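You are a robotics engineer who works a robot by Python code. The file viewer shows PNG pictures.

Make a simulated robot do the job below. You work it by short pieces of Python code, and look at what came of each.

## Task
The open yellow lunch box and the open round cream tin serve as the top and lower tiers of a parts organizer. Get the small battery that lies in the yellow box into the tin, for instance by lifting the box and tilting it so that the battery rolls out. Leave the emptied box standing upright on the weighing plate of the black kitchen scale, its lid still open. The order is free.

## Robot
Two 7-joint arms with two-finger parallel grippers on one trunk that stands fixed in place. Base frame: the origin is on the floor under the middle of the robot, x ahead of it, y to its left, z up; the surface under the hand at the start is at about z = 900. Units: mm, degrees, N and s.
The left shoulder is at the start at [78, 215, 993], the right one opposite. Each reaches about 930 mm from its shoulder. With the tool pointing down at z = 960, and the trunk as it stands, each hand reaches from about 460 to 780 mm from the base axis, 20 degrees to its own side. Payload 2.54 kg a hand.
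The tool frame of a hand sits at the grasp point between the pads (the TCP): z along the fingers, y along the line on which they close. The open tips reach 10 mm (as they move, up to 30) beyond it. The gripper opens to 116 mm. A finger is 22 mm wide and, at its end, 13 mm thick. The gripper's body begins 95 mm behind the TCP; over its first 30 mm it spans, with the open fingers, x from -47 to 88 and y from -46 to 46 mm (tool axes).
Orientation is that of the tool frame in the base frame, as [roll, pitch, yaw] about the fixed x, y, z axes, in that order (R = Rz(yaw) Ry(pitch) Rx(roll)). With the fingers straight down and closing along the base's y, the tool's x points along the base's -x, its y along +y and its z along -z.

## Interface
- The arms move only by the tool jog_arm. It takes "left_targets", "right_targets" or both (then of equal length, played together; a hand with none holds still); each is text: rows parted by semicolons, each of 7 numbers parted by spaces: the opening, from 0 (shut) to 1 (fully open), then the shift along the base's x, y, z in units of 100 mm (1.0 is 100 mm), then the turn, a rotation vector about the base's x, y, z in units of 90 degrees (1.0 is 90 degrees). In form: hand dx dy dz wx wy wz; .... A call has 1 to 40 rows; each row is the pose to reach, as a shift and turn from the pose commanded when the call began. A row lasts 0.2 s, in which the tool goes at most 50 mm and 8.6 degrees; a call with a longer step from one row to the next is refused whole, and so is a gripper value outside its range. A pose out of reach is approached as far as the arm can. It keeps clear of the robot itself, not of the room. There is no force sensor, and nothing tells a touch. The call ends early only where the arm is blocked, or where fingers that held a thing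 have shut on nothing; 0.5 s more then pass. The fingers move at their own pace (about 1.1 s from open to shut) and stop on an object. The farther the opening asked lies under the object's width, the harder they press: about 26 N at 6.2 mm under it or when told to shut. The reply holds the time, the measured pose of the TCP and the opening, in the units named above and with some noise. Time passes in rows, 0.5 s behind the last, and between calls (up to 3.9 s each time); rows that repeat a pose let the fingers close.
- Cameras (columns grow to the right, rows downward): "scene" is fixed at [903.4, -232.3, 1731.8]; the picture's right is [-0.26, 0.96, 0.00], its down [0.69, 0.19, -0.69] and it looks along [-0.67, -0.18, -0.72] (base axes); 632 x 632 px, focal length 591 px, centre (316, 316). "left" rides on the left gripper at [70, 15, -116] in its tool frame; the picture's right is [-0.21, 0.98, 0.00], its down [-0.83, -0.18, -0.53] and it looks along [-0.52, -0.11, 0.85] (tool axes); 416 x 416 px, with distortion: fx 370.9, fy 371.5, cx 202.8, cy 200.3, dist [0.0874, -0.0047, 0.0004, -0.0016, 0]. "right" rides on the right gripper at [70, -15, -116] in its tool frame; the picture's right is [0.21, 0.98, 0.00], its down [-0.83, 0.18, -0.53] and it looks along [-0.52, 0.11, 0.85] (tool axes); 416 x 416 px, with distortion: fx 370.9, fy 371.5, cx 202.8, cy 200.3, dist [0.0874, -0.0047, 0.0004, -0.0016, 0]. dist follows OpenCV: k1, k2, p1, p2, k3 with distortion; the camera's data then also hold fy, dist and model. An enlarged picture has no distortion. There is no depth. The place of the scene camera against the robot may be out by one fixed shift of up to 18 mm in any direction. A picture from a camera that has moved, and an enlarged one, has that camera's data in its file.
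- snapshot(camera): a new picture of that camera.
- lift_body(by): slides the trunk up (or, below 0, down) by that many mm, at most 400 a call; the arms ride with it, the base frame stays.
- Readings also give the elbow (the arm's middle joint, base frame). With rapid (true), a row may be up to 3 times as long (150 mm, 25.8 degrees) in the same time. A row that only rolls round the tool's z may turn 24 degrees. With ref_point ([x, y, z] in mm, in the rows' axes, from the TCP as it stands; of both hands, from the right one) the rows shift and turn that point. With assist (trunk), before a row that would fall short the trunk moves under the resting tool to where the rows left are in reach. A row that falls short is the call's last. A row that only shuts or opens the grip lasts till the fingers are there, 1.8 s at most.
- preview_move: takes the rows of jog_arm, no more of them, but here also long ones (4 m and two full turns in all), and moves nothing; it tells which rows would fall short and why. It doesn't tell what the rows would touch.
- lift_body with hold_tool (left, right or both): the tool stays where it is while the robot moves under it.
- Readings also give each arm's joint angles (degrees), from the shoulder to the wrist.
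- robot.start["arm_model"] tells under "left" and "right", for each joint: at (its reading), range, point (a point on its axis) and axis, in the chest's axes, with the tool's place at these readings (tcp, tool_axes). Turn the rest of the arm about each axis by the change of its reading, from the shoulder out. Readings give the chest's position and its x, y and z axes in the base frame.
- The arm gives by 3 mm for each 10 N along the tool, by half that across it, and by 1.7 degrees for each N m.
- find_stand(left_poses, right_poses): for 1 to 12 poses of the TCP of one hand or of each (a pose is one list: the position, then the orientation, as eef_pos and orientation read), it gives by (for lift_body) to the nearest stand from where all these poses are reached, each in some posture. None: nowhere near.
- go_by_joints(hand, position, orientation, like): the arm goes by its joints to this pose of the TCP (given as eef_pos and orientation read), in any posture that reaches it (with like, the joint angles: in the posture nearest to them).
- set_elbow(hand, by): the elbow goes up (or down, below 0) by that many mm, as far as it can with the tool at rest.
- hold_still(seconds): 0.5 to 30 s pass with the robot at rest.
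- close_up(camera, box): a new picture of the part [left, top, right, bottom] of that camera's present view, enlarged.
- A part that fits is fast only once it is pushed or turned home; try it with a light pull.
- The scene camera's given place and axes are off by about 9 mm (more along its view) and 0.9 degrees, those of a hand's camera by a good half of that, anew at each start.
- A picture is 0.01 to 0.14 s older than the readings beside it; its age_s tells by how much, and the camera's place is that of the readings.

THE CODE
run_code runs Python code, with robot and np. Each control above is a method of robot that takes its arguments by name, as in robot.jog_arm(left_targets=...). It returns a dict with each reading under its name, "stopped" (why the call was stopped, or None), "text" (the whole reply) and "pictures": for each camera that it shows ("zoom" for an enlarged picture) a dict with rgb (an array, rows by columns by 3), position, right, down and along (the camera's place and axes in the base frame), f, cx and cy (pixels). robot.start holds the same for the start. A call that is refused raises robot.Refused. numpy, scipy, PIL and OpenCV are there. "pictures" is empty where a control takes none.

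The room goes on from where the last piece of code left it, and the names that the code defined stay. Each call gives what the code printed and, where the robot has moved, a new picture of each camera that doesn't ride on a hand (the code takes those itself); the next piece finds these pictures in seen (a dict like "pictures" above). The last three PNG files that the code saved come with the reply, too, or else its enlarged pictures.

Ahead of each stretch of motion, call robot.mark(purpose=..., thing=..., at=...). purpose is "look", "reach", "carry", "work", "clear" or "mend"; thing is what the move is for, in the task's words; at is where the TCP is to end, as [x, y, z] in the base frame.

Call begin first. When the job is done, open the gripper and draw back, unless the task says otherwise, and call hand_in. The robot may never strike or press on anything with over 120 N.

Request:
begin()

```text
The code runs in /workdir/runs/start0.
t: 0.0
left_eef_pos: [404.5, -45.4, 1176.6]
left_orientation: [-179.9, -0.1, -179.9]
left_finger_gap: 116.2
left_joint angles: [137.9, 7.7, -83.4, 69.1, 133.6, -115.2, 74.6]
left_elbow: [311.1, 241.5, 1254.1]
right_eef_pos: [307.7, -462.7, 1260.0]
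right_orientation: [-180.0, 0.0, -179.9]
right_finger_gap: 115.9
right_joint angles: [167.3, -5.4, 110.9, 64.4, 15.2, 115.2, 118.0]
right_elbow: [161.3, -201.3, 1332.5]
trunk travel left (down, up): [-230.0, 59.0]
chest position: [48.4, -0.4, 992.7]
chest axes: [[1.0, 0.0002, 0.0], [-0.0002, 1.0, 0.0], [0.0, 0.0, 1.0]]
at 0 s; pictures: scene
```

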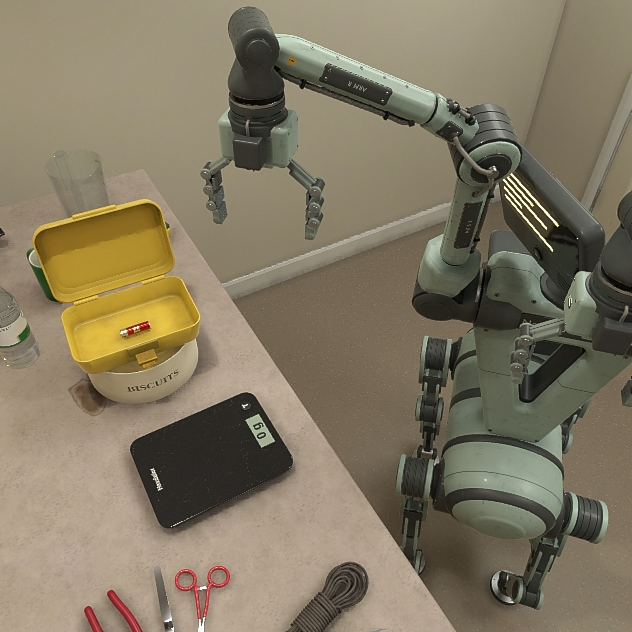

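```python
from PIL import Image
print(robot.start.keys())
for k,v in robot.start.items():
    if k not in('pictures','text'): print(k,v)
sc=robot.start['pictures']['scene']
print({k:v for k,v in sc.items() if k!='rgb'})
z1=robot.close_up(camera='scene',box=[10,180,240,410])
Image.fromarray(z1['pictures']['zoom']['rgb']).save('z1.png')
print({k:v for k,v in z1['pictures']['zoom'].items() if k!='rgb'}, z1['pictures']['zoom']['rgb'].shape)
l=robot.snapshot(camera='left'); r=robot.snapshot(camera='right')
for n,s in(('left',l),('right',r)):
    p=s['pictures'][n]
    print({k:v for k,v in p.items() if k!='rgb'})
    Image.fromarray(p['rgb']).resize((832,832),Image.LANCZOS).save(n+'.png')
```

```text
dict_keys(['stopped', 'text', 't', 'left_eef_pos', 'left_orientation', 'left_finger_gap', 'left_joint angles', 'left_elbow', 'right_eef_pos', 'right_orientation', 'right_finger_gap', 'right_joint angles', 'right_elbow', 'trunk travel left (down, up)', 'chest position', 'chest axes', 'pictures', 'arm_model'])
stopped None
t 0.0
left_eef_pos [404.5, -45.4, 1176.6]
left_orientation [-179.9, -0.1, -179.9]
left_finger_gap 116.2
left_joint angles [137.9, 7.7, -83.4, 69.1, 133.6, -115.2, 74.6]
left_elbow [311.1, 241.5, 1254.1]
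right_eef_pos [307.7, -462.7, 1260.0]
right_orientation [-180.0, 0.0, -179.9]
right_finger_gap 115.9
right_joint angles [167.3, -5.4, 110.9, 64.4, 15.2, 115.2, 118.0]
right_elbow [161.3, -201.3, 1332.5]
trunk travel left (down, up) [-230.0, 59.0]
chest position [48.4, -0.4, 992.7]
chest axes [[1.0, 0.0002, 0.0], [-0.0002, 1.0, 0.0], [0.0, 0.0, 1.0]]
arm_model {'left': {'at': [137.85, 7.74, -83.4, 69.15, 133.59, -115.17, 74.63], 'range': [[-66.0, 170.0], [-23.0, 147.0], [-147.0, 147.0], [2.0, 144.0], [-164.0, 164.0], [-115.0, 115.0], [-172.0, 172.0]], 'point': [[30.0, 150.6, 0.0], [30.0, 215.0, 0.0], [99.8, 229.1, 77.1], [262.8, 242.5, 260.7], [301.4, 157.1, 319.5], [357.1, -44.4, 418.1], [357.2, -44.5, 363.1]], 'axis': [[0.0, -1.0, 0.0], [-0.7414, 0.0, 0.671], [-0.6649, -0.1347, -0.7347], [0.7469, -0.1139, -0.6551], [-0.241, 0.8719, -0.4263], [-0.9639, -0.2664, -0.0001], [-0.0004, 0.0011, 1.0]], 'slides': [False, False, False, False, False, False, False], 'tcp': [357.2, -44.7, 183.1], 'tool_axes': [[-1.0, -0.0014, -0.0004], [-0.0014, 1.0, -0.0011], [0.0004, -0.0011, -1.0]]}, 'right': {'at': [167.34, -5.38, 110.9, 64.36, 15.2, 115.16, 117.98], 'range': [[-66.0, 170.0], [-23.0, 147.0], [-147.0, 147.0], [2.0, 144.0], [-164.0, 164.0], [-115.0, 115.0], [-172.0, 172.0]], 'point': [[30.0, -150.6, 0.0], [30.0, -215.0, 0.0], [52.9, -205.2, 102.0], [113.7, -200.8, 340.1], [160.8, -277.9, 404.0], [259.2, -462.3, 502.7], [259.2, -462.4, 447.7]], 'axis': [[0.0, -1.0, 0.0], [0.9757, 0.0, -0.2192], [0.2182, 0.0938, 0.9714], [0.9041, 0.3552, -0.2374], [0.4256, -0.7979, 0.4269], [0.8824, 0.4705, -0.0004], [0.0006, -0.0019, -1.0]], 'slides': [False, False, False, False, False, False, False], 'tcp': [259.3, -462.8, 267.7], 'tool_axes': [[-1.0, -0.0015, -0.0006], [-0.0015, 1.0, -0.0019], [0.0006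, -0.0019, -1.0]]}}
{'position': array([ 903.4, -232.3, 1731.8]), 'right': array([-0.2635,  0.9647,  0.    ]), 'down': array([ 0.6937,  0.1895, -0.6949]), 'along': array([-0.6703, -0.1831, -0.7191]), 'f': 590.8, 'cx': 316.0, 'cy': 316.0, 'age_s': 0.097}
{'position': array([ 903.4, -232.3, 1731.8]), 'right': array([-0.2635,  0.9647,  0.    ]), 'down': array([ 0.6937,  0.1895, -0.6949]), 'along': array([-0.6703, -0.1831, -0.7191]), 'f': 1623.4, 'cx': 840.8, 'cy': 373.7, 'age_s': 0.097} (632, 632, 3)
{'position': array([ 336.5,  -29.4, 1292.5]), 'right': array([ 0.2137,  0.9769, -0.0015]), 'down': array([ 0.8259, -0.1798,  0.5343]), 'along': array([ 0.5217, -0.1154, -0.8453]), 'f': 370.9, 'cx': 202.8, 'cy': 200.3, 'fy': 371.5, 'dist': array([ 0.0874, -0.0047,  0.0004, -0.0016,  0.    ]), 'model': 'radial', 'age_s': 0.132}
{'position': array([ 237.7, -477.7, 1375.9]), 'right': array([-0.2167,  0.9762, -0.0012]), 'down': array([0.8256, 0.1839, 0.5334]), 'along': array([ 0.5211,  0.1146, -0.8459]), 'f': 370.9, 'cx': 202.8, 'cy': 200.3, 'fy': 371.5, 'dist': array([ 0.0874, -0.0047,  0.0004, -0.0016,  0.    ]), 'model': 'radial', 'age_s': 0.128}
at 0 s; pictures: z1.png, left.png, right.png
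```

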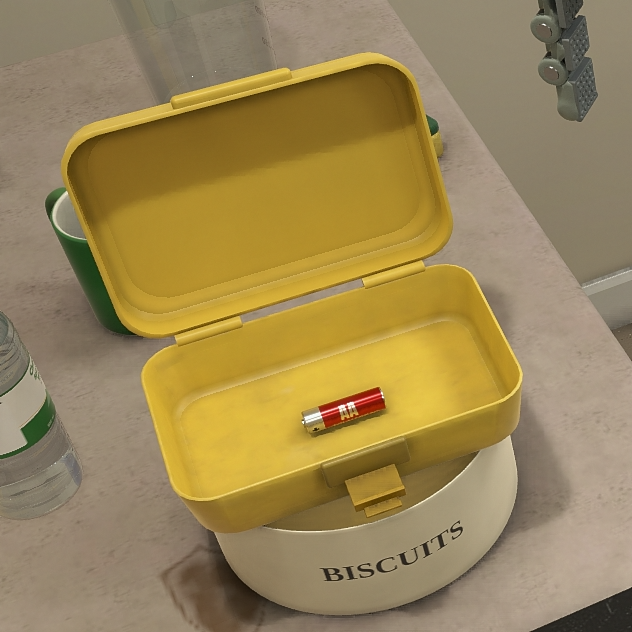

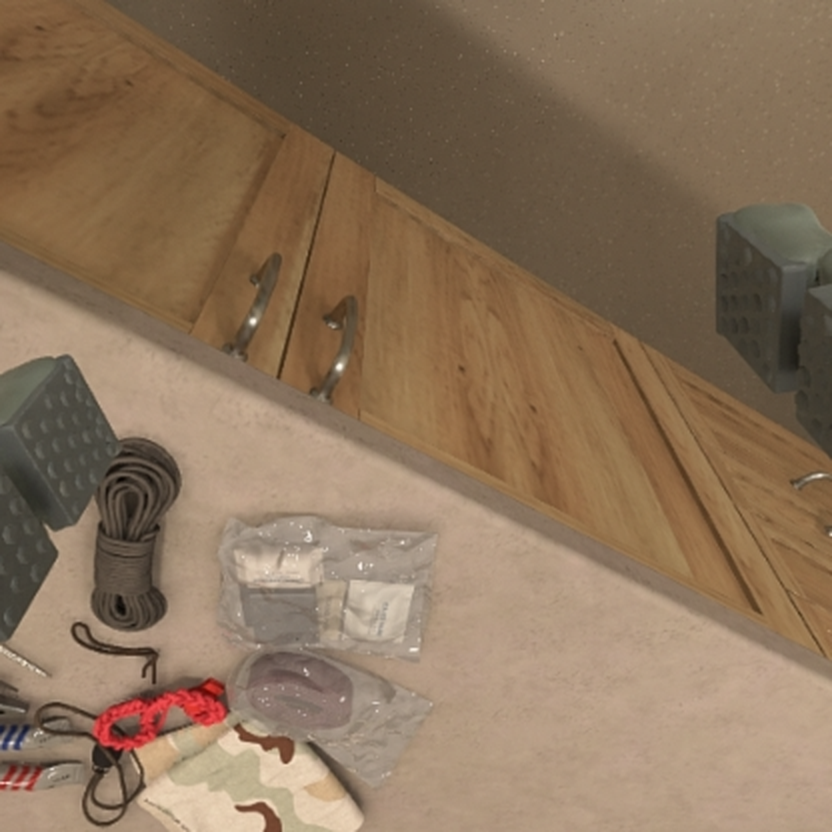

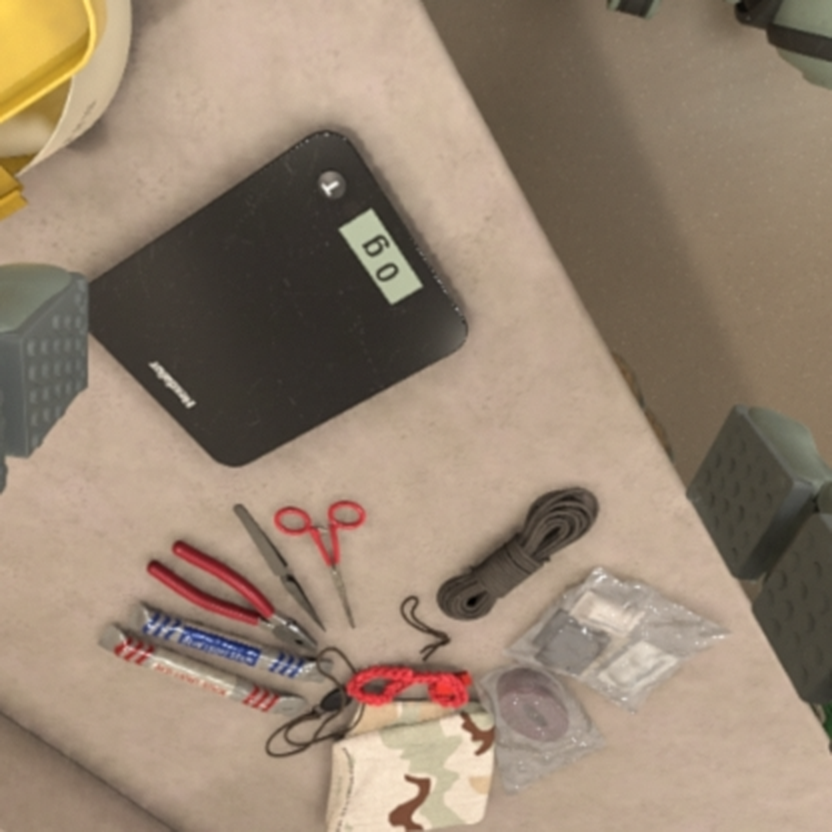

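```python
import cv2
from scipy.spatial.transform import Rotation as Rot
np.set_printoptions(precision=1,suppress=True)
def ray(p,u,v):
    if 'dist' in p and p['dist'] is not None:
        K=np.array([[p['f'],0,p['cx']],[0,p.get('fy',p['f']),p['cy']],[0,0,1]])
        x,y=cv2.undistortPoints(np.array([[[u,v]]],float),K,np.array(p['dist']))[0,0]
    else:
        x=(u-p['cx'])/p['f'];y=(v-p['cy'])/p['f']
    d=np.array(p['along'])+x*np.array(p['right'])+y*np.array(p['down'])
    return np.array(p['position'],float),d/np.linalg.norm(d)
def onz(p,u,v,z):
    o,d=ray(p,u,v); return o+d*(z-o[2])/d[2]
def proj(p,P):
    P=np.atleast_2d(P)-np.array(p['position'])
    c=np.stack([P@p['right'],P@p['down'],P@p['along']],1)
    if 'dist' in p and p['dist'] is not None:
        K=np.array([[p['f'],0,p['cx']],[0,p.get('fy',p['f']),p['cy']],[0,0,1]])
        return cv2.projectPoints(c,np.zeros(3),np.zeros(3),K,np.array(p['dist']))[0][:,0]
    return np.stack([p['cx']+p['f']*c[:,0]/c[:,2],p['cy']+p['f']*c[:,1]/c[:,2]],1)
def tri(*obs):
    A=np.zeros((3,3));b=np.zeros(3);R=[]
    for p,u,v in obs:
        o,d=ray(p,u,v);M=np.eye(3)-np.outer(d,d);A+=M;b+=M@o;R.append((o,M))
    X=np.linalg.solve(A,b)
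    return X,[round(float(np.linalg.norm(M@(X-o))),1) for o,M in R]
R0=r['pictures']['right'];L0=l['pictures']['left'];Z1=z1['pictures']['zoom']
print('T button',tri((sc,246,406),(R0,332/2,185/2)))
print('disp corner',tri((sc,259,414),(R0,373/2,208/2)),tri((sc,275,441),(R0,423/2,286/2)))
print('ring',tri((sc,186,580),(R0,293/2,520/2)),tri((sc,218,576),(R0,347/2,514/2)))
for n,b in(('a',[50,260,210,420]),('b',[115,370,305,560]),('c',[0,130,200,330])):
    z=robot.close_up(camera='scene',box=b)['pictures']['zoom']; globals()['Z'+n]=z
    Image.fromarray(z['rgb']).resize((1264,1264),Image.LANCZOS).save(n+'.png')
```

```text
T button (array([ 377.6, -495.1,  919.1]), [1.8, 1.8])
disp corner (array([ 386.3, -468.5,  918.5]), [2.4, 2.4]) (array([ 429.4, -426.5,  920.6]), [2.5, 2.5])
ring (array([ 661. , -480.5,  906.9]), [0.7, 0.7]) (array([ 644.7, -439.2,  907.9]), [1.9, 1.9])
at 0 s; pictures: a.png, b.png, c.png
```

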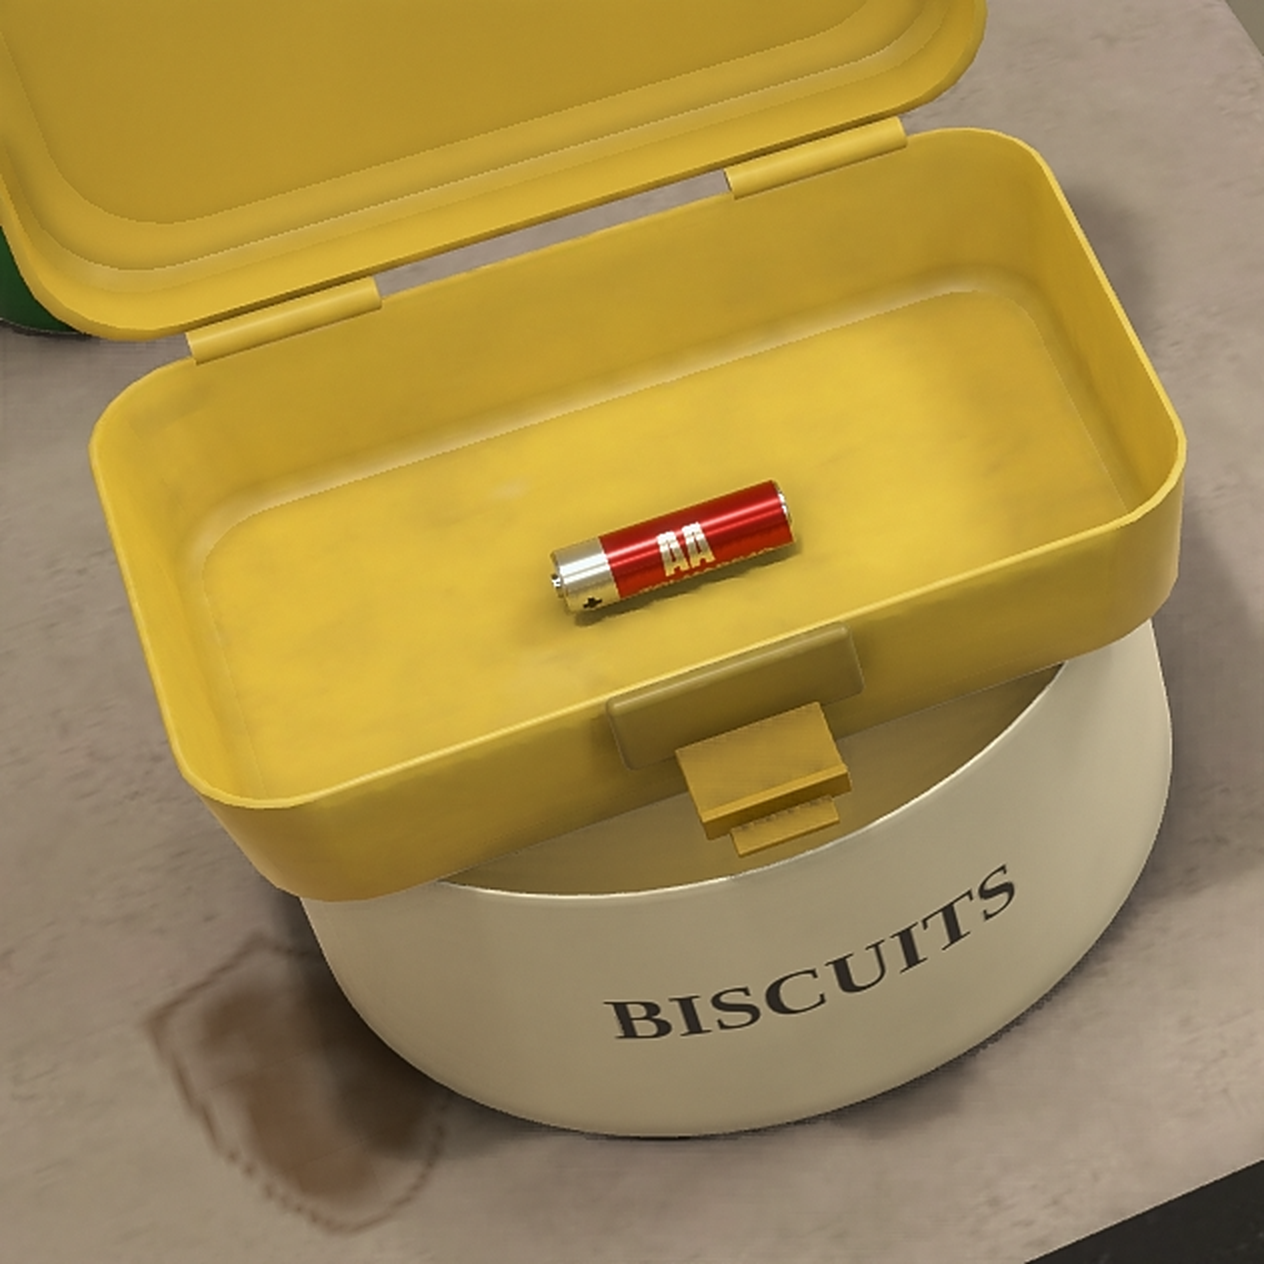

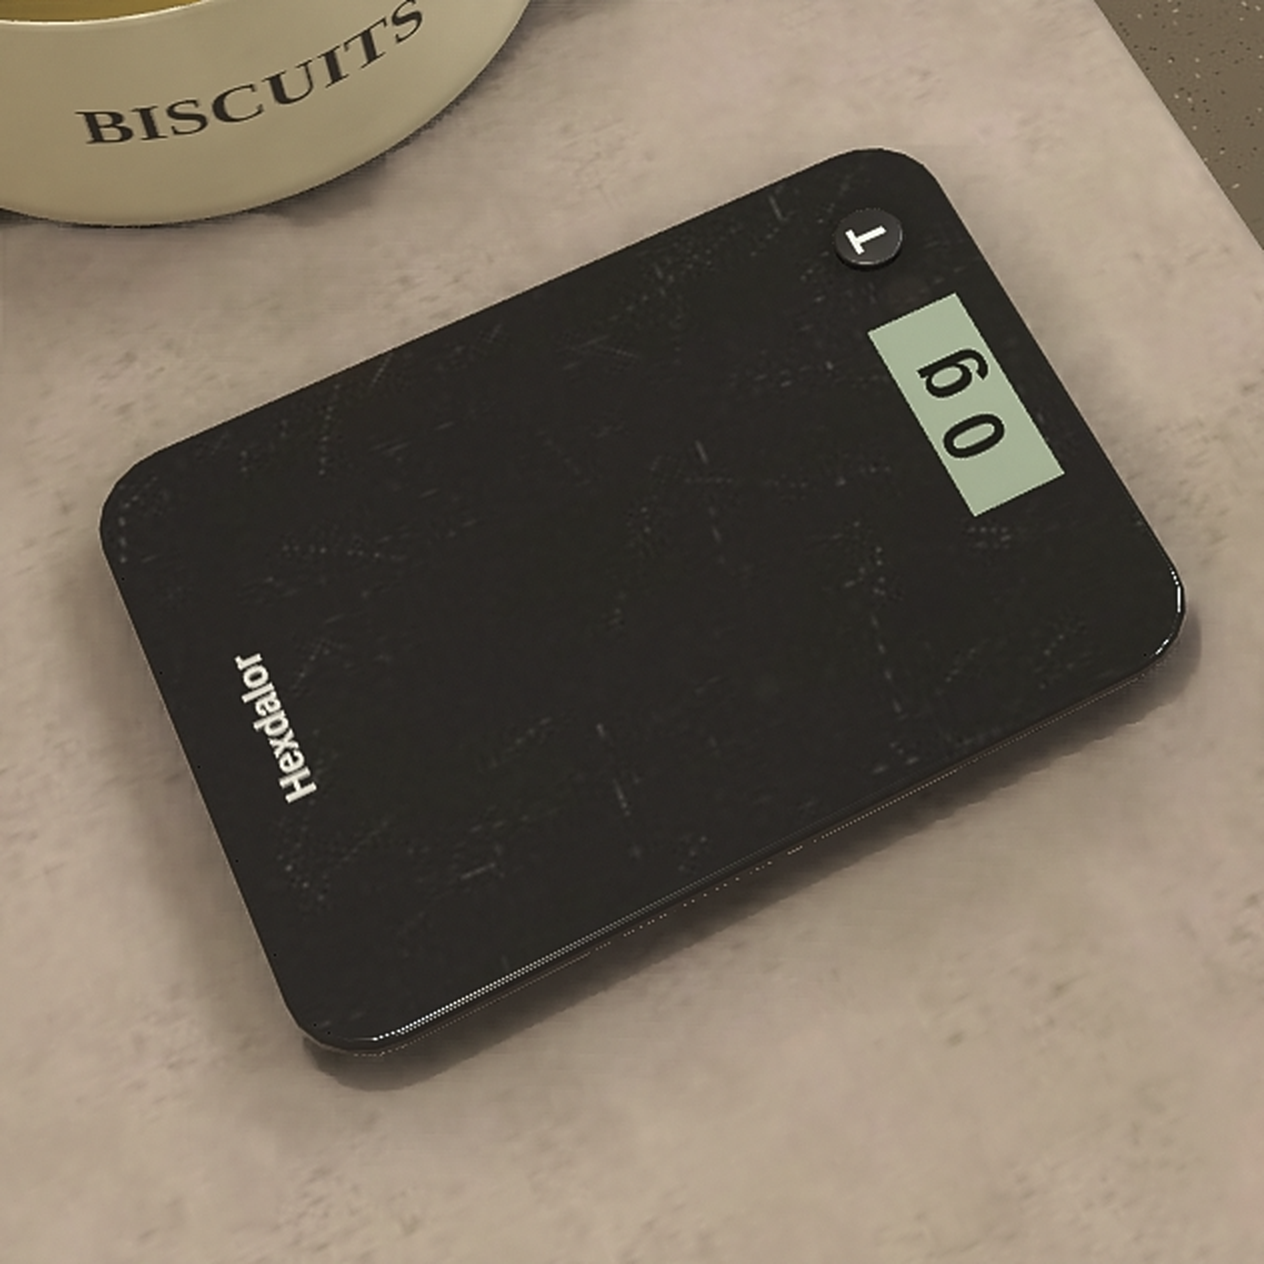

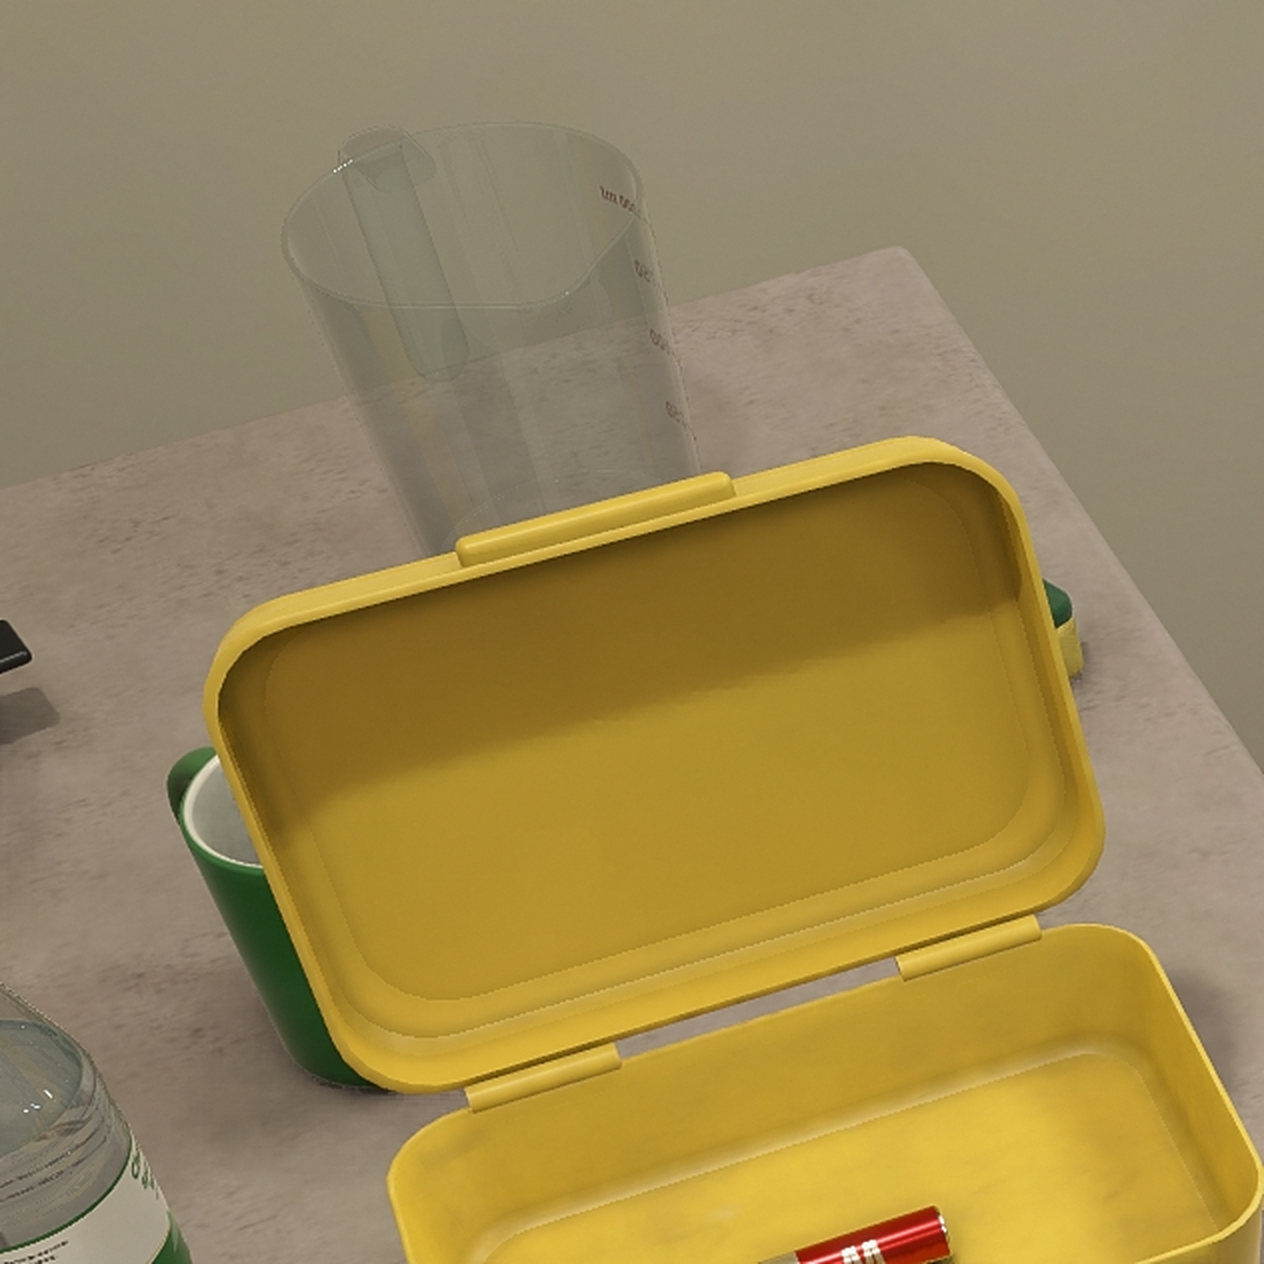

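```python
z=robot.close_up(camera='right',box=[0,0,125,125])['pictures']['zoom'];ZR=z
Image.fromarray(z['rgb']).resize((832,832),Image.LANCZOS).save('zr.png')
print(z['rgb'].shape)
from scipy.optimize import least_squares
def fitc(P):
    f=lambda q:np.hypot(P[:,0]-q[0],P[:,1]-q[1])-q[2]
    s=least_squares(f,[P[:,0].mean()-50,P[:,1].mean()-30,90]);return s.x,np.abs(s.fun).max()
bot=[(400,1040),(480,1095),(560,1125),(660,1138),(760,1128),(860,1100),(960,1050),(1060,975),(1130,890)]
rim=[(440,881),(520,892),(620,894),(720,879),(840,838),(920,795),(1000,735),(1063,665)]
for zz in(900,905):
    print('bot',zz,fitc(np.array([onz(Za,u/2,v/2,zz) for u,v in bot])))
for zz in(960,970,980,990,1000):
    print('rim',zz,fitc(np.array([onz(Za,u/2,v/2,zz) for u,v in rim])))
for zz in(980,990,1000,1010):
    a=onz(Za,553/2,583/2,zz);b=onz(Za,790/2,510/2,zz);print('bat',a,b,np.linalg.norm(a-b))
for zz in(1030,1040,1050):
    print([onz(Za,u/2,v/2,zz) for u,v in[(95,470),(180,760),(300,800),(1130,520),(1183,430),(1040,160),(920,133),(190,358)]])
print([onz(Zb,u/2,v/2,918) for u,v in[(150,460),(840,153),(940,185),(1180,580),(1150,655),(380,1040),(300,1020),(100,530),(868,238),(870,330),(975,515)]])
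```

```text
(416, 416, 3)
bot 900 (array([ 320.8, -714.1,   94. ]), np.float64(0.8931674358078254))
bot 905 (array([ 324.3, -711.2,   93.4]), np.float64(0.8877985527166743))
rim 960 (array([ 300.2, -730.6,   99.9]), np.float64(0.39462871442235326))
rim 970 (array([ 308. , -724.2,   98.6]), np.float64(0.3895156187595461))
rim 980 (array([ 315.8, -717.7,   97.3]), np.float64(0.3844025232540673))
rim 990 (array([ 323.7, -711.3,   96. ]), np.float64(0.3792894278045793))
rim 1000 (array([ 331.5, -704.8,   94.7]), np.float64(0.37417633239198267))
bat [ 332.5 -737.7  980. ] [ 299.  -697.7  980. ] 52.10884944787483
bat [ 340.1 -730.9  990. ] [ 307.  -691.5  990. ] 51.41572827937422
bat [ 347.7 -724.2 1000. ] [ 315.1 -685.4 1000. ] 50.72260711087379
bat [ 355.3 -717.5 1010. ] [ 323.1 -679.2 1010. ] 50.02948594237309
[array([ 366.8, -811.3, 1030. ]), array([ 432.2, -751.8, 1030. ]), array([ 435. , -723.8, 1030. ]), array([ 323.3, -598. , 1030. ]), array([ 296.5, -597.7, 1030. ]), array([ 227.2, -661.4, 1030. ]), array([ 226., -691., 1030.]), array([ 332.3, -810. , 1030. ])]
[array([ 374.5, -803.1, 1040. ]), array([ 438.9, -744.4, 1040. ]), array([ 441.7, -716.8, 1040. ]), array([ 331.6, -592.8, 1040. ]), array([ 305.1, -592.5, 1040. ]), array([ 236.8, -655.3, 1040. ]), array([ 235.7, -684.4, 1040. ]), array([ 340.5, -801.8, 1040. ])]
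[array([ 382.1, -794.8, 1050. ]), array([ 445.6, -737. , 1050. ]), array([ 448.4, -709.8, 1050. ]), array([ 339.9, -587.6, 1050. ]), array([ 313.8, -587.3, 1050. ]), array([ 246.5, -649.2, 1050. ]), array([ 245.4, -677.9, 1050. ]), array([ 348.6, -793.5, 1050. ])]
[array([ 483.2, -642.1,  918. ]), array([ 354. , -514.2,  918. ]), array([ 356.8, -486.2,  918. ]), array([ 449.2, -394.5,  918. ]), array([ 469.7, -395.5,  918. ]), array([ 601. , -527.5,  918. ]), array([ 601.4, -546. ,  918. ]), array([ 503.7, -644.5,  918. ]), array([ 377. , -498.2,  918. ]), array([ 402.8, -488.3,  918. ]), array([ 445.4, -446.4,  918. ])]
at 0 s; pictures: zr.png
```

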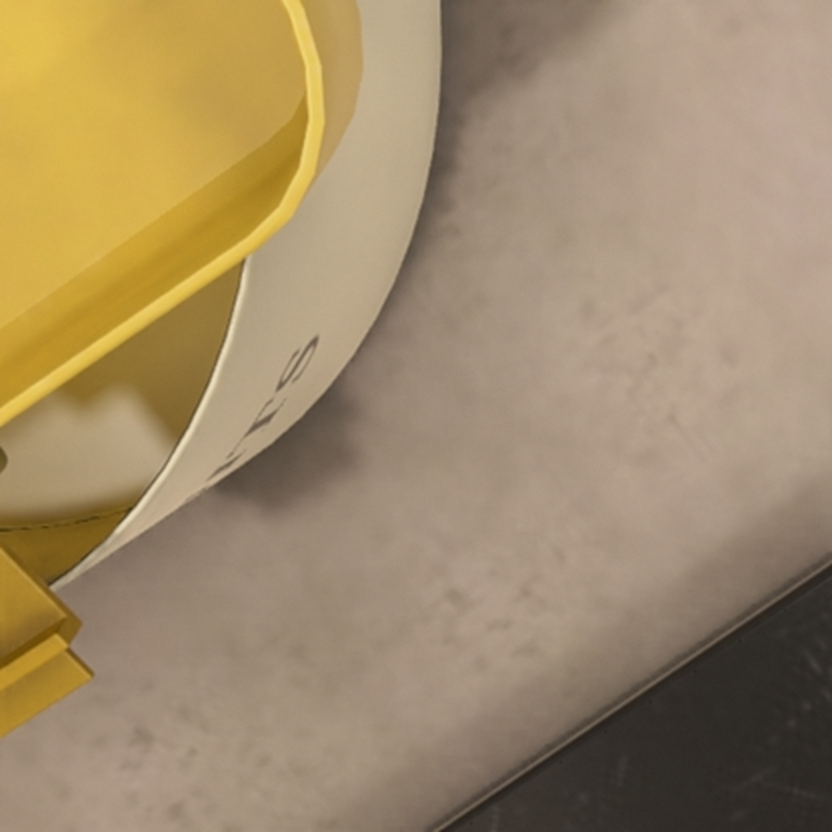

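```python
print('latch',tri((Za,838/2,822/2),(ZR,92/2,678/2)),tri((Za,848/2,770/2),(ZR,72/2,618/2)))
# front wall rim line height from two views
for zz in(1025,1030,1035,1040,1045):
    a=onz(Za,320/2,795/2,zz);b=onz(Za,1120/2,522/2,zz);u=(b-a)/np.linalg.norm(b-a);v=np.array([u[1],-u[0],0])
    print(zz,np.round(u,3).tolist(),[round((onz(ZR,x/2,y/2,zz)-a)@v,1) for x,y in[(0,413),(240,250)]])
for zz in(980,985,990,995):
    c,_=fitc(np.array([onz(Za,x/2,y/2,zz) for x,y in rim]))
    print(zz,c,[round(np.linalg.norm(onz(ZR,x/2,y/2,zz)[:2]-c[:2])-c[2],1) for x,y in[(246,265),(215,380),(135,510),(60,583)]])
zf=robot.close_up(camera='scene',box=[185,95,340,250])['pictures']['zoom']
Image.fromarray(zf['rgb']).resize((1264,1264),Image.LANCZOS).save('a.png')
F1=robot.close_up(camera='right',box=[0,120,130,250])['pictures']['zoom']
F2=robot.close_up(camera='right',box=[286,185,416,315])['pictures']['zoom']
Image.fromarray(np.hstack([F1['rgb'],F2['rgb']])).resize((1664,832),Image.LANCZOS).save('b.png')
zl=robot.close_up(camera='scene',box=[492,285,632,425])['pictures']['zoom']
Image.fromarray(zl['rgb']).resize((1264,1264),Image.LANCZOS).save('c.png')
```

```text
latch (array([ 394.7, -634.6, 1004.6]), [0.2, 0.2]) (array([ 384.6, -635.9, 1008.5]), [0.3, 0.3])
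1025 [-0.668, 0.744, 0.0] [np.float64(0.5), np.float64(0.9)]
1030 [-0.668, 0.744, 0.0] [np.float64(-4.0), np.float64(-3.7)]
1035 [-0.668, 0.744, 0.0] [np.float64(-8.5), np.float64(-8.2)]
1040 [-0.668, 0.744, 0.0] [np.float64(-13.1), np.float64(-12.7)]
1045 [-0.668, 0.744, 0.0] [np.float64(-17.6), np.float64(-17.2)]
980 [ 315.8 -717.7   97.3] [np.float64(1.9), np.float64(2.7), np.float64(3.2), np.float64(4.0)]
985 [ 319.8 -714.5   96.7] [np.float64(0.2), np.float64(0.1), np.float64(-0.5), np.float64(-0.4)]
990 [ 323.7 -711.3   96. ] [np.float64(-1.3), np.float64(-2.3), np.float64(-4.0), np.float64(-4.6)]
995 [ 327.6 -708.    95.4] [np.float64(-2.5), np.float64(-4.4), np.float64(-7.3), np.float64(-8.7)]
at 0 s; pictures: a.png, b.png, c.png
```

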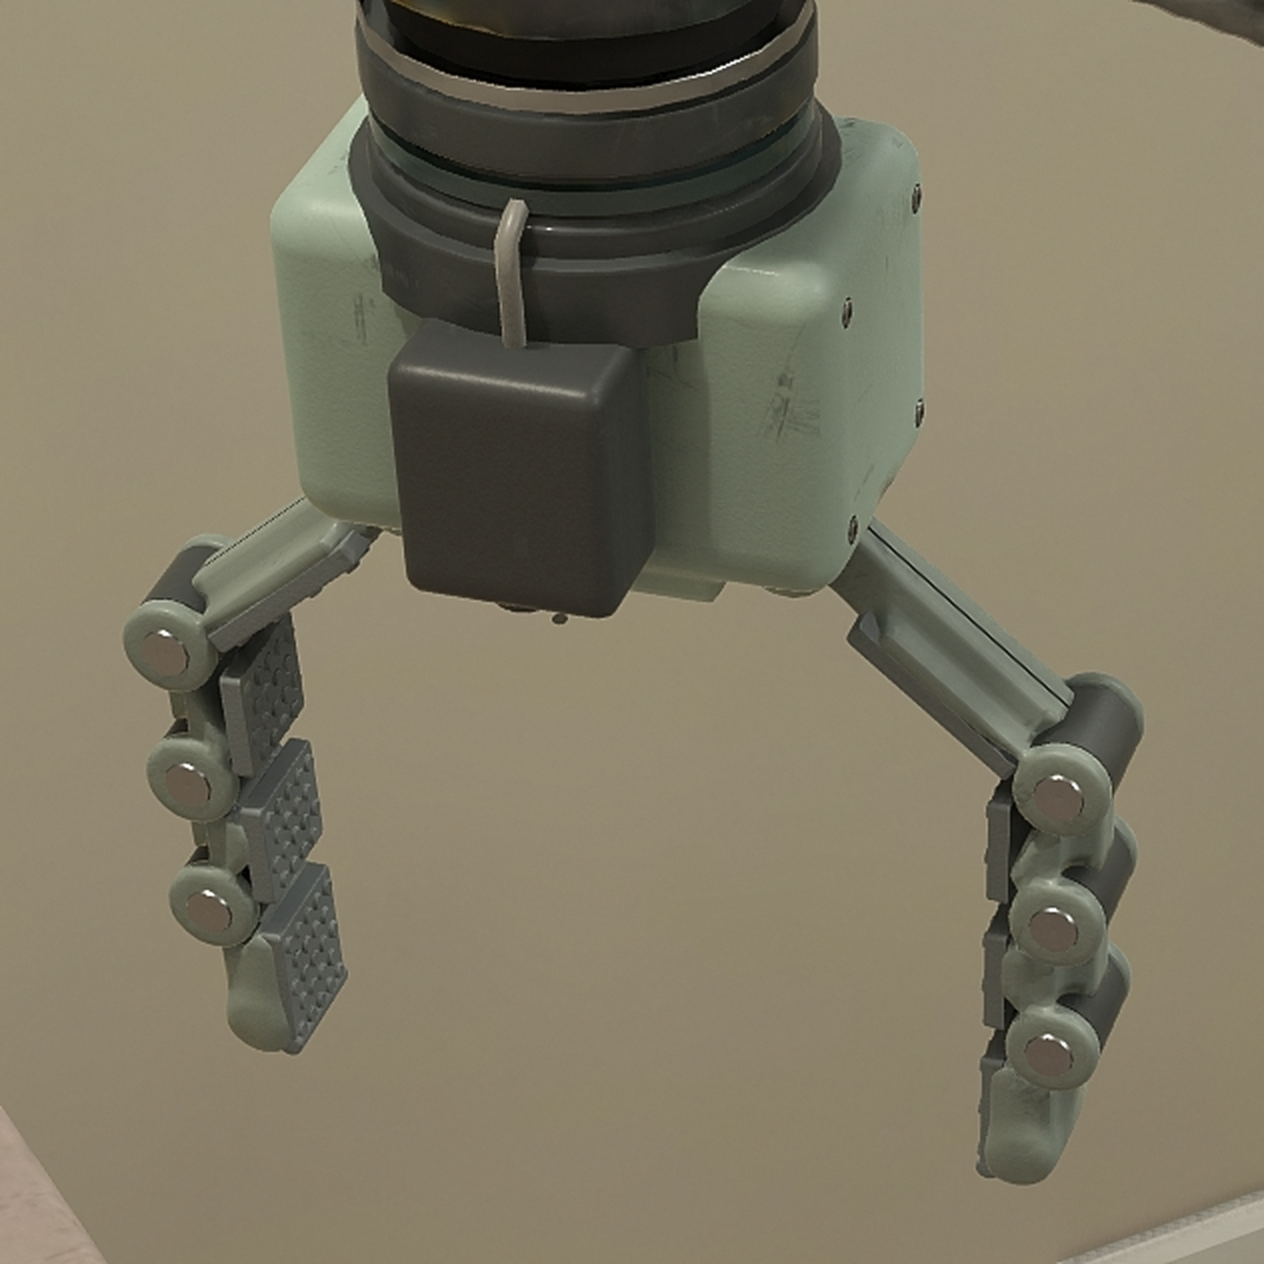

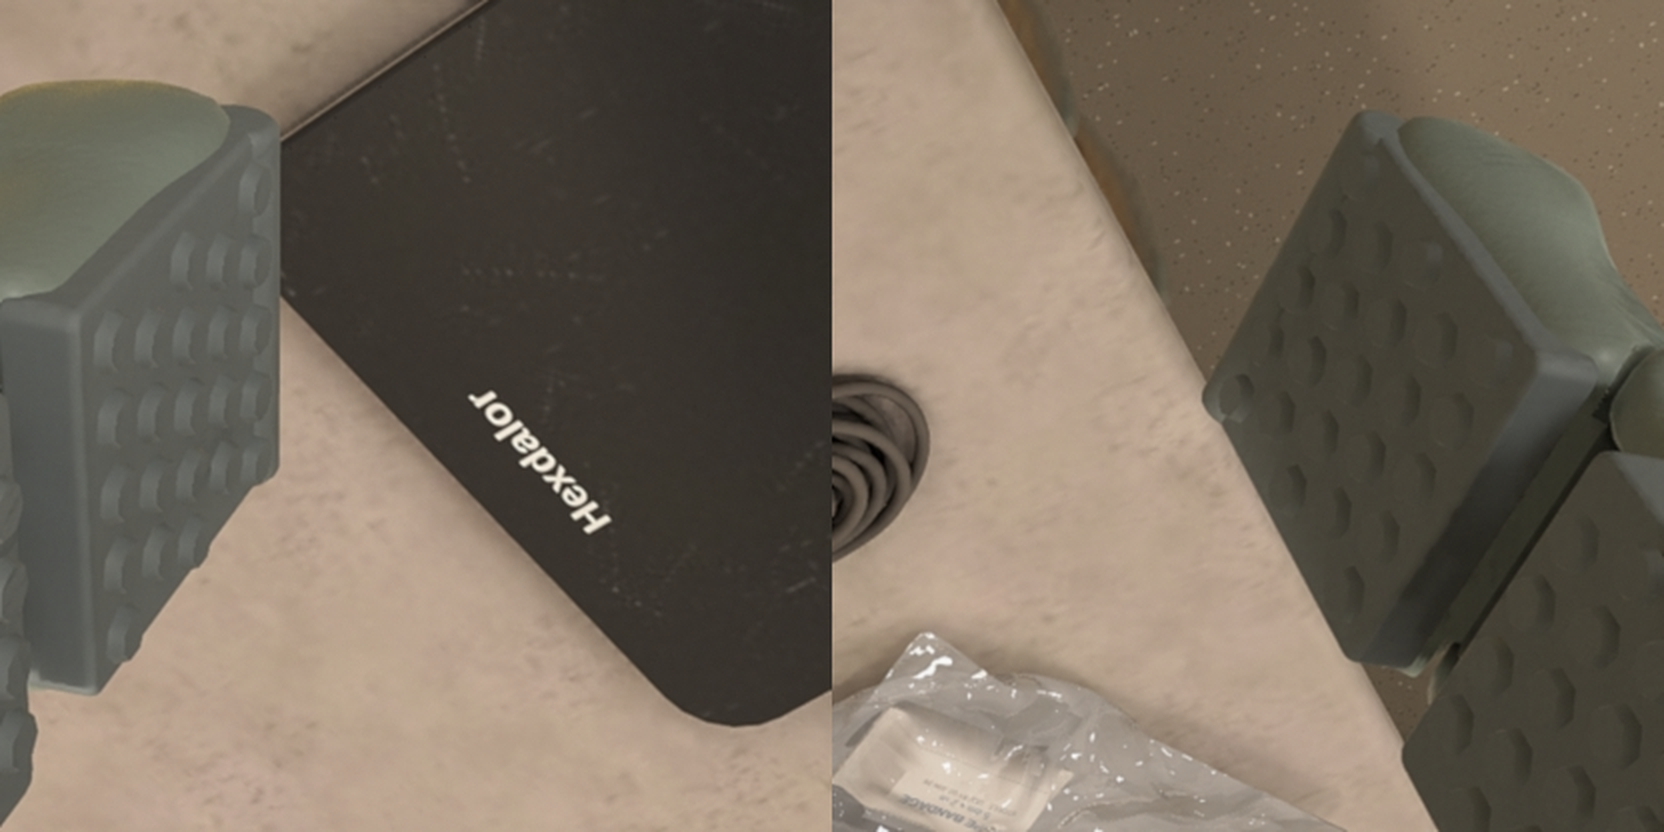

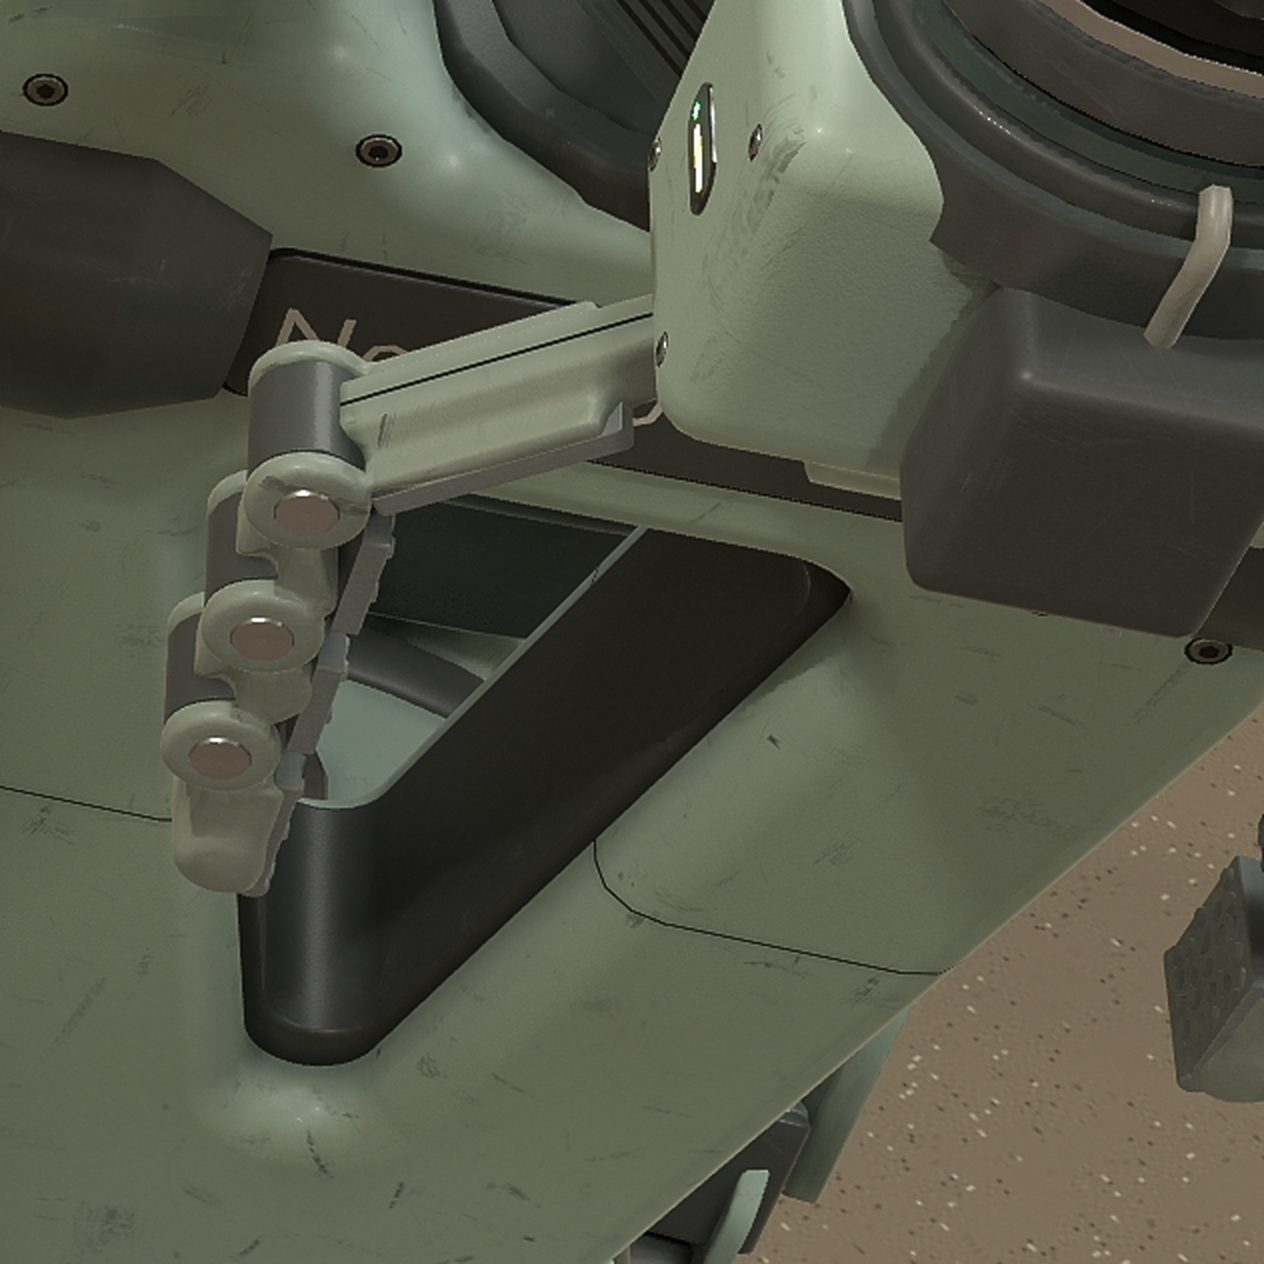

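```python
def pose(s,h='right'):
    return np.array(s[h+'_eef_pos'],float),Rot.from_euler('xyz',s[h+'_orientation'],degrees=True).as_matrix()
def onplane(p,u,v,P0,n):
    o,d=ray(p,u,v);return o+d*((P0-o)@n)/(d@n)
P,Rm=pose(robot.start)
def tool_y(p,u,v,y,P=P,Rm=Rm): return Rm.T@(onplane(p,u,v,P+Rm[:,1]*y,Rm[:,1])-P)
print('hand -y',[tool_y(F1,u/2,v/2,-58) for u,v in[(278,115),(278,475),(80,320),(97,692)]])
print('hand +y',[tool_y(F2,(u-832)/2,v/2,58) for u,v in[(1360,112),(1203,405),(1545,368),(1355,660)]])
print('scene -y',[tool_y(zf,u/2,v/2,-58) for u,v in[(348,975),(298,1053),(328,868),(277,935)]])
for q in([9,-58,10],[-9,-58,10],[-9,58,10],[-47,0,-95],[88,-15,-95],[70,-15,-116]):
    print(q,proj(zf,P+Rm@q)*2)
Pl,Rl=pose(robot.start,'left')
for q in([-9,-58,10],[9,58,10],[-9,58,10]):
    print(q,proj(zl,Pl+Rl@q)*2)
zz=1026
pts=[onz(Za,u/2,v/2,zz) for u,v in[(92,470),(176,760),(310,803),(1135,522),(1185,430),(1042,158),(920,131),(190,356)]]
U=np.array([-0.668,0.744,0]);U/=np.linalg.norm(U);V=np.array([U[1],-U[0],0]);ZZ=np.array([0,0,1.])
print([np.array([p@U,p@V]) for p in pts])
uc=(pts[0]@U+pts[4]@U)/2;vc=(pts[2]@V+pts[6]@V)/2
C=uc*U+vc*V+zz*ZZ;print(C)
B=np.stack([U,V,ZZ])
print('lid top',B@(onplane(Zc,600/2,535/2,C,U)-C))
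hl=(pts[4]@U-pts[0]@U)/2
print('lid side',[B@(onplane(Zc,u/2,v/2,C+U*hl,U)-C) for u,v in[(1022,510),(1104,820)]])
print('lid side2',[B@(onplane(Zc,u/2,v/2,C-U*hl,U)-C) for u,v in[(205,725),(337,1045)]])
print('latch plate',[B@(onplane(Za,u/2,v/2,C+V*60,V)-C) for u,v in[(610,710),(850,632),(630,770),(862,690)]])
```

```text
hand -y [array([  7.6, -58. ,   7. ]), array([-15.9, -58. ,   6.7]), array([  8.3, -58. , -18.4]), array([-13.1, -58. , -18.8])]
hand +y [array([12. , 58. , -2.6]), array([-9.5, 58. , -2.7]), array([ 12.5,  58. , -25.9]), array([ -7.7,  58. , -25.5])]
scene -y [array([  5.5, -58. ,   8.9]), array([-16.9, -58. ,   8.6]), array([  3.3, -58. , -13.9]), array([-18.4, -58. , -15.8])]
[9, -58, 10] [[356.1 968.3]]
[-9, -58, 10] [[ 316.6 1031.5]]
[-9, 58, 10] [[ 995.3 1146.8]]
[-47, 0, -95] [[519.1 652.9]]
[88, -15, -95] [[715.1 190.7]]
[70, -15, -116] [[671.9 118.5]]
[-9, -58, 10] [[311.9 859.9]]
[9, 58, 10] [[1222.3  939.2]]
[-9, 58, 10] [[1234.9 1047.4]]
[array([-849.8, -273.8]), array([-849.3, -185.1]), array([-827.9, -162.1]), array([-659.6, -161.8]), array([-641.7, -182.5]), array([-642.6, -277.7]), array([-664.3, -298.7]), array([-824.9, -299.1])]
[ 326.8 -708.8 1026. ]
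lid top [  -0.  -104.   137.8]
lid side [array([ 104. , -100. ,  114.3]), array([104. , -80.8,  20.9])]
lid side2 [array([-104. , -106. ,  112.6]), array([-104. ,  -81.6,   22.5])]
latch plate [array([-23.6,  60. , -11.3]), array([ 25.8,  60. , -12.5]), array([-23.8,  60. , -30. ]), array([ 24.9,  60. , -30.2])]
at 0 s; pictures: none, as the robot has not moved
```

```python
print('floor',[B@(onz(Za,u/2,v/2,987)-C) for u,v in[(205,590),(262,790),(1042,330),(1120,510),(260,515),(950,291)]])
print('outer bottom',[B@(onz(Za,u/2,v/2,988)-C) for u,v in[(440,880),(1063,662)]])
print('bat',[B@(onz(Za,u/2,v/2,994)-C) for u,v in[(553,583),(790,510)]])
from scipy.spatial.transform import Slerp
cmd={'p':P.copy(),'R':Rm.copy(),'g':1.0}
def rows_of(poses):
    out=[]
    for p,R,g in poses:
        d=(np.array(p)-cmd['p'])/100;w=Rot.from_matrix(R@cmd['R'].T).as_rotvec(degrees=True)/90
        out.append(' '.join('%.5f'%x for x in[g,*d,*w]))
    return '; '.join(out)
def path(wps,n,R=None,g=None,rs=(0,1),gs=(0,1),rad=30):
    pts=[cmd['p']]+[np.array(w,float) for w in wps]
    dense=[pts[0]]
    for i in range(1,len(pts)-1):
        a,b,c=pts[i-1:i+2];la=np.linalg.norm(a-b);lc=np.linalg.norm(c-b)
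        A=b+(a-b)/la*min(rad,la*0.5);Cc=b+(c-b)/lc*min(rad,lc*0.5)
        for t in np.linspace(0,1,20):dense.append((1-t)**2*A+2*t*(1-t)*b+t*t*Cc)
    dense.append(pts[-1]);dense=np.array(dense)
    s=np.r_[0,np.cumsum(np.linalg.norm(np.diff(dense,axis=0),axis=1)+1e-9)];s/=s[-1]
    R=cmd['R'] if R is None else R;g=cmd['g'] if g is None else g
    sl=Slerp([0,1],Rot.from_matrix([cmd['R'],R]));out=[]
    for k in range(1,n+1):
        q=0.5-0.5*np.cos(np.pi*k/n)
        p=np.array([np.interp(q,s,dense[:,j]) for j in range(3)])
        qr=np.clip((q-rs[0])/(rs[1]-rs[0]),0,1);qg=np.clip((q-gs[0])/(gs[1]-gs[0]),0,1)
        out.append((p,sl(qr).as_matrix(),cmd['g']+(g-cmd['g'])*qg))
    return out
def go(poses):
    global last
    last=robot.jog_arm(right_targets=rows_of(poses))
    cmd['p'],cmd['R'],cmd['g']=np.array(poses[-1][0]),poses[-1][1],poses[-1][2]
    p,R=pose(last)
    print('stopped',last['stopped'],'t',last['t'],'pos',p,'err',p-cmd['p'],'rot err',Rot.from_matrix(R@cmd['R'].T).as_rotvec(degrees=True),'gap',last['right_finger_gap'],last['right_joint angles'])
    return last
def frame(z,y):
    z=z/np.linalg.norm(z);y=y-z*(y@z);y/=np.linalg.norm(y);return np.stack([np.cross(y,z),y,z],1)
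t=np.radians(10)
Rg=frame(-ZZ*np.cos(t)-V*np.sin(t),U.copy())
G=C+103*U+0*V
pre=G-Rg[:,2]*75
print(G,pre,Rot.from_matrix(Rg).as_euler('xyz',degrees=True))
SC=np.array([478,-520,918.]);US=np.array([-0.71,0.704,0]);US/=np.linalg.norm(US);VS=np.array([US[1],-US[0],0])
pl=SC+US*(103-22)+ZZ*41
ps=path([pre],10,R=Rg,g=0.38)
print(robot.preview_move(right_targets=rows_of(ps+[(G,Rg,.38),(G+25*ZZ,Rg,.38),(pl+90*ZZ,Rg,.38),(pl,Rg,.38)]))['text'])
```

```text
floor [array([-92.8, -39.5, -39. ]), array([-93.2,  22.8, -39. ]), array([ 92.8, -35.6, -39. ]), array([ 90.8,  26.2, -39. ]), array([-77.7, -56.7, -39. ]), array([ 77.9, -57.3, -39. ])]
outer bottom [array([-65.6,  64.1, -38. ]), array([ 65.8,  64.1, -38. ])]
bat [array([-25.4,  -0.8, -32. ]), array([ 25.7,   0.9, -32. ])]
[ 258.  -632.1 1026. ] [ 267.7 -623.4 1099.9] [-180.   -10.  -138.1]
every row is in reach
at 0 s; pictures: scene
```

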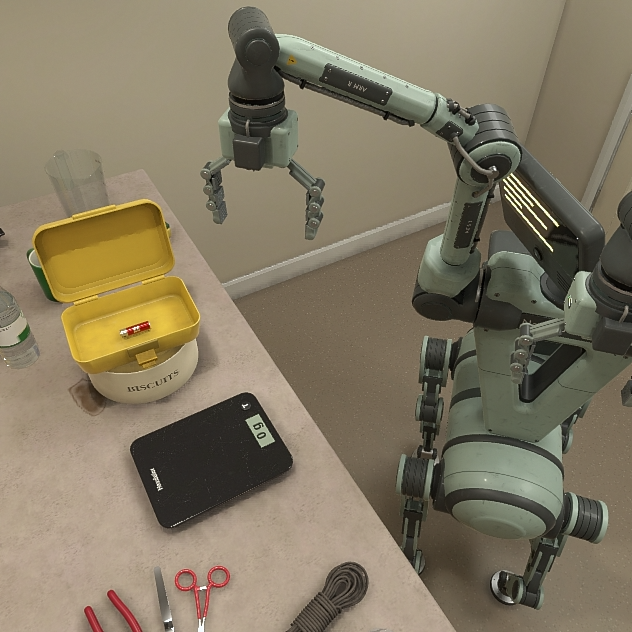

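```python
F3=robot.close_up(camera='right',box=[130,55,240,165])['pictures']['zoom']
Image.fromarray(F3['rgb']).resize((832,832),Image.LANCZOS).save('a.png')
robot.mark(purpose='reach',thing='yellow lunch box',at=G.tolist())
go(path([pre],9,R=Rg,g=0.38))
S1=robot.snapshot(camera='right');R1=S1['pictures']['right']
Image.fromarray(R1['rgb']).resize((1248,1248),Image.LANCZOS).save('b.png')
zg=robot.close_up(camera='scene',box=[90,180,290,380])['pictures']['zoom']
Image.fromarray(zg['rgb']).resize((1264,1264),Image.LANCZOS).save('c.png')
```

```text
stopped None t 2.2 pos [ 266.9 -623.4 1100.6] err [-0.8  0.   0.7] rot err [0.3 0.1 0. ] gap 44.3 [154.1, 4.6, 98.1, 79.9, 16.4, 86.4, 57.8]
at 2 s; pictures: scene, a.png, b.png, c.png
```

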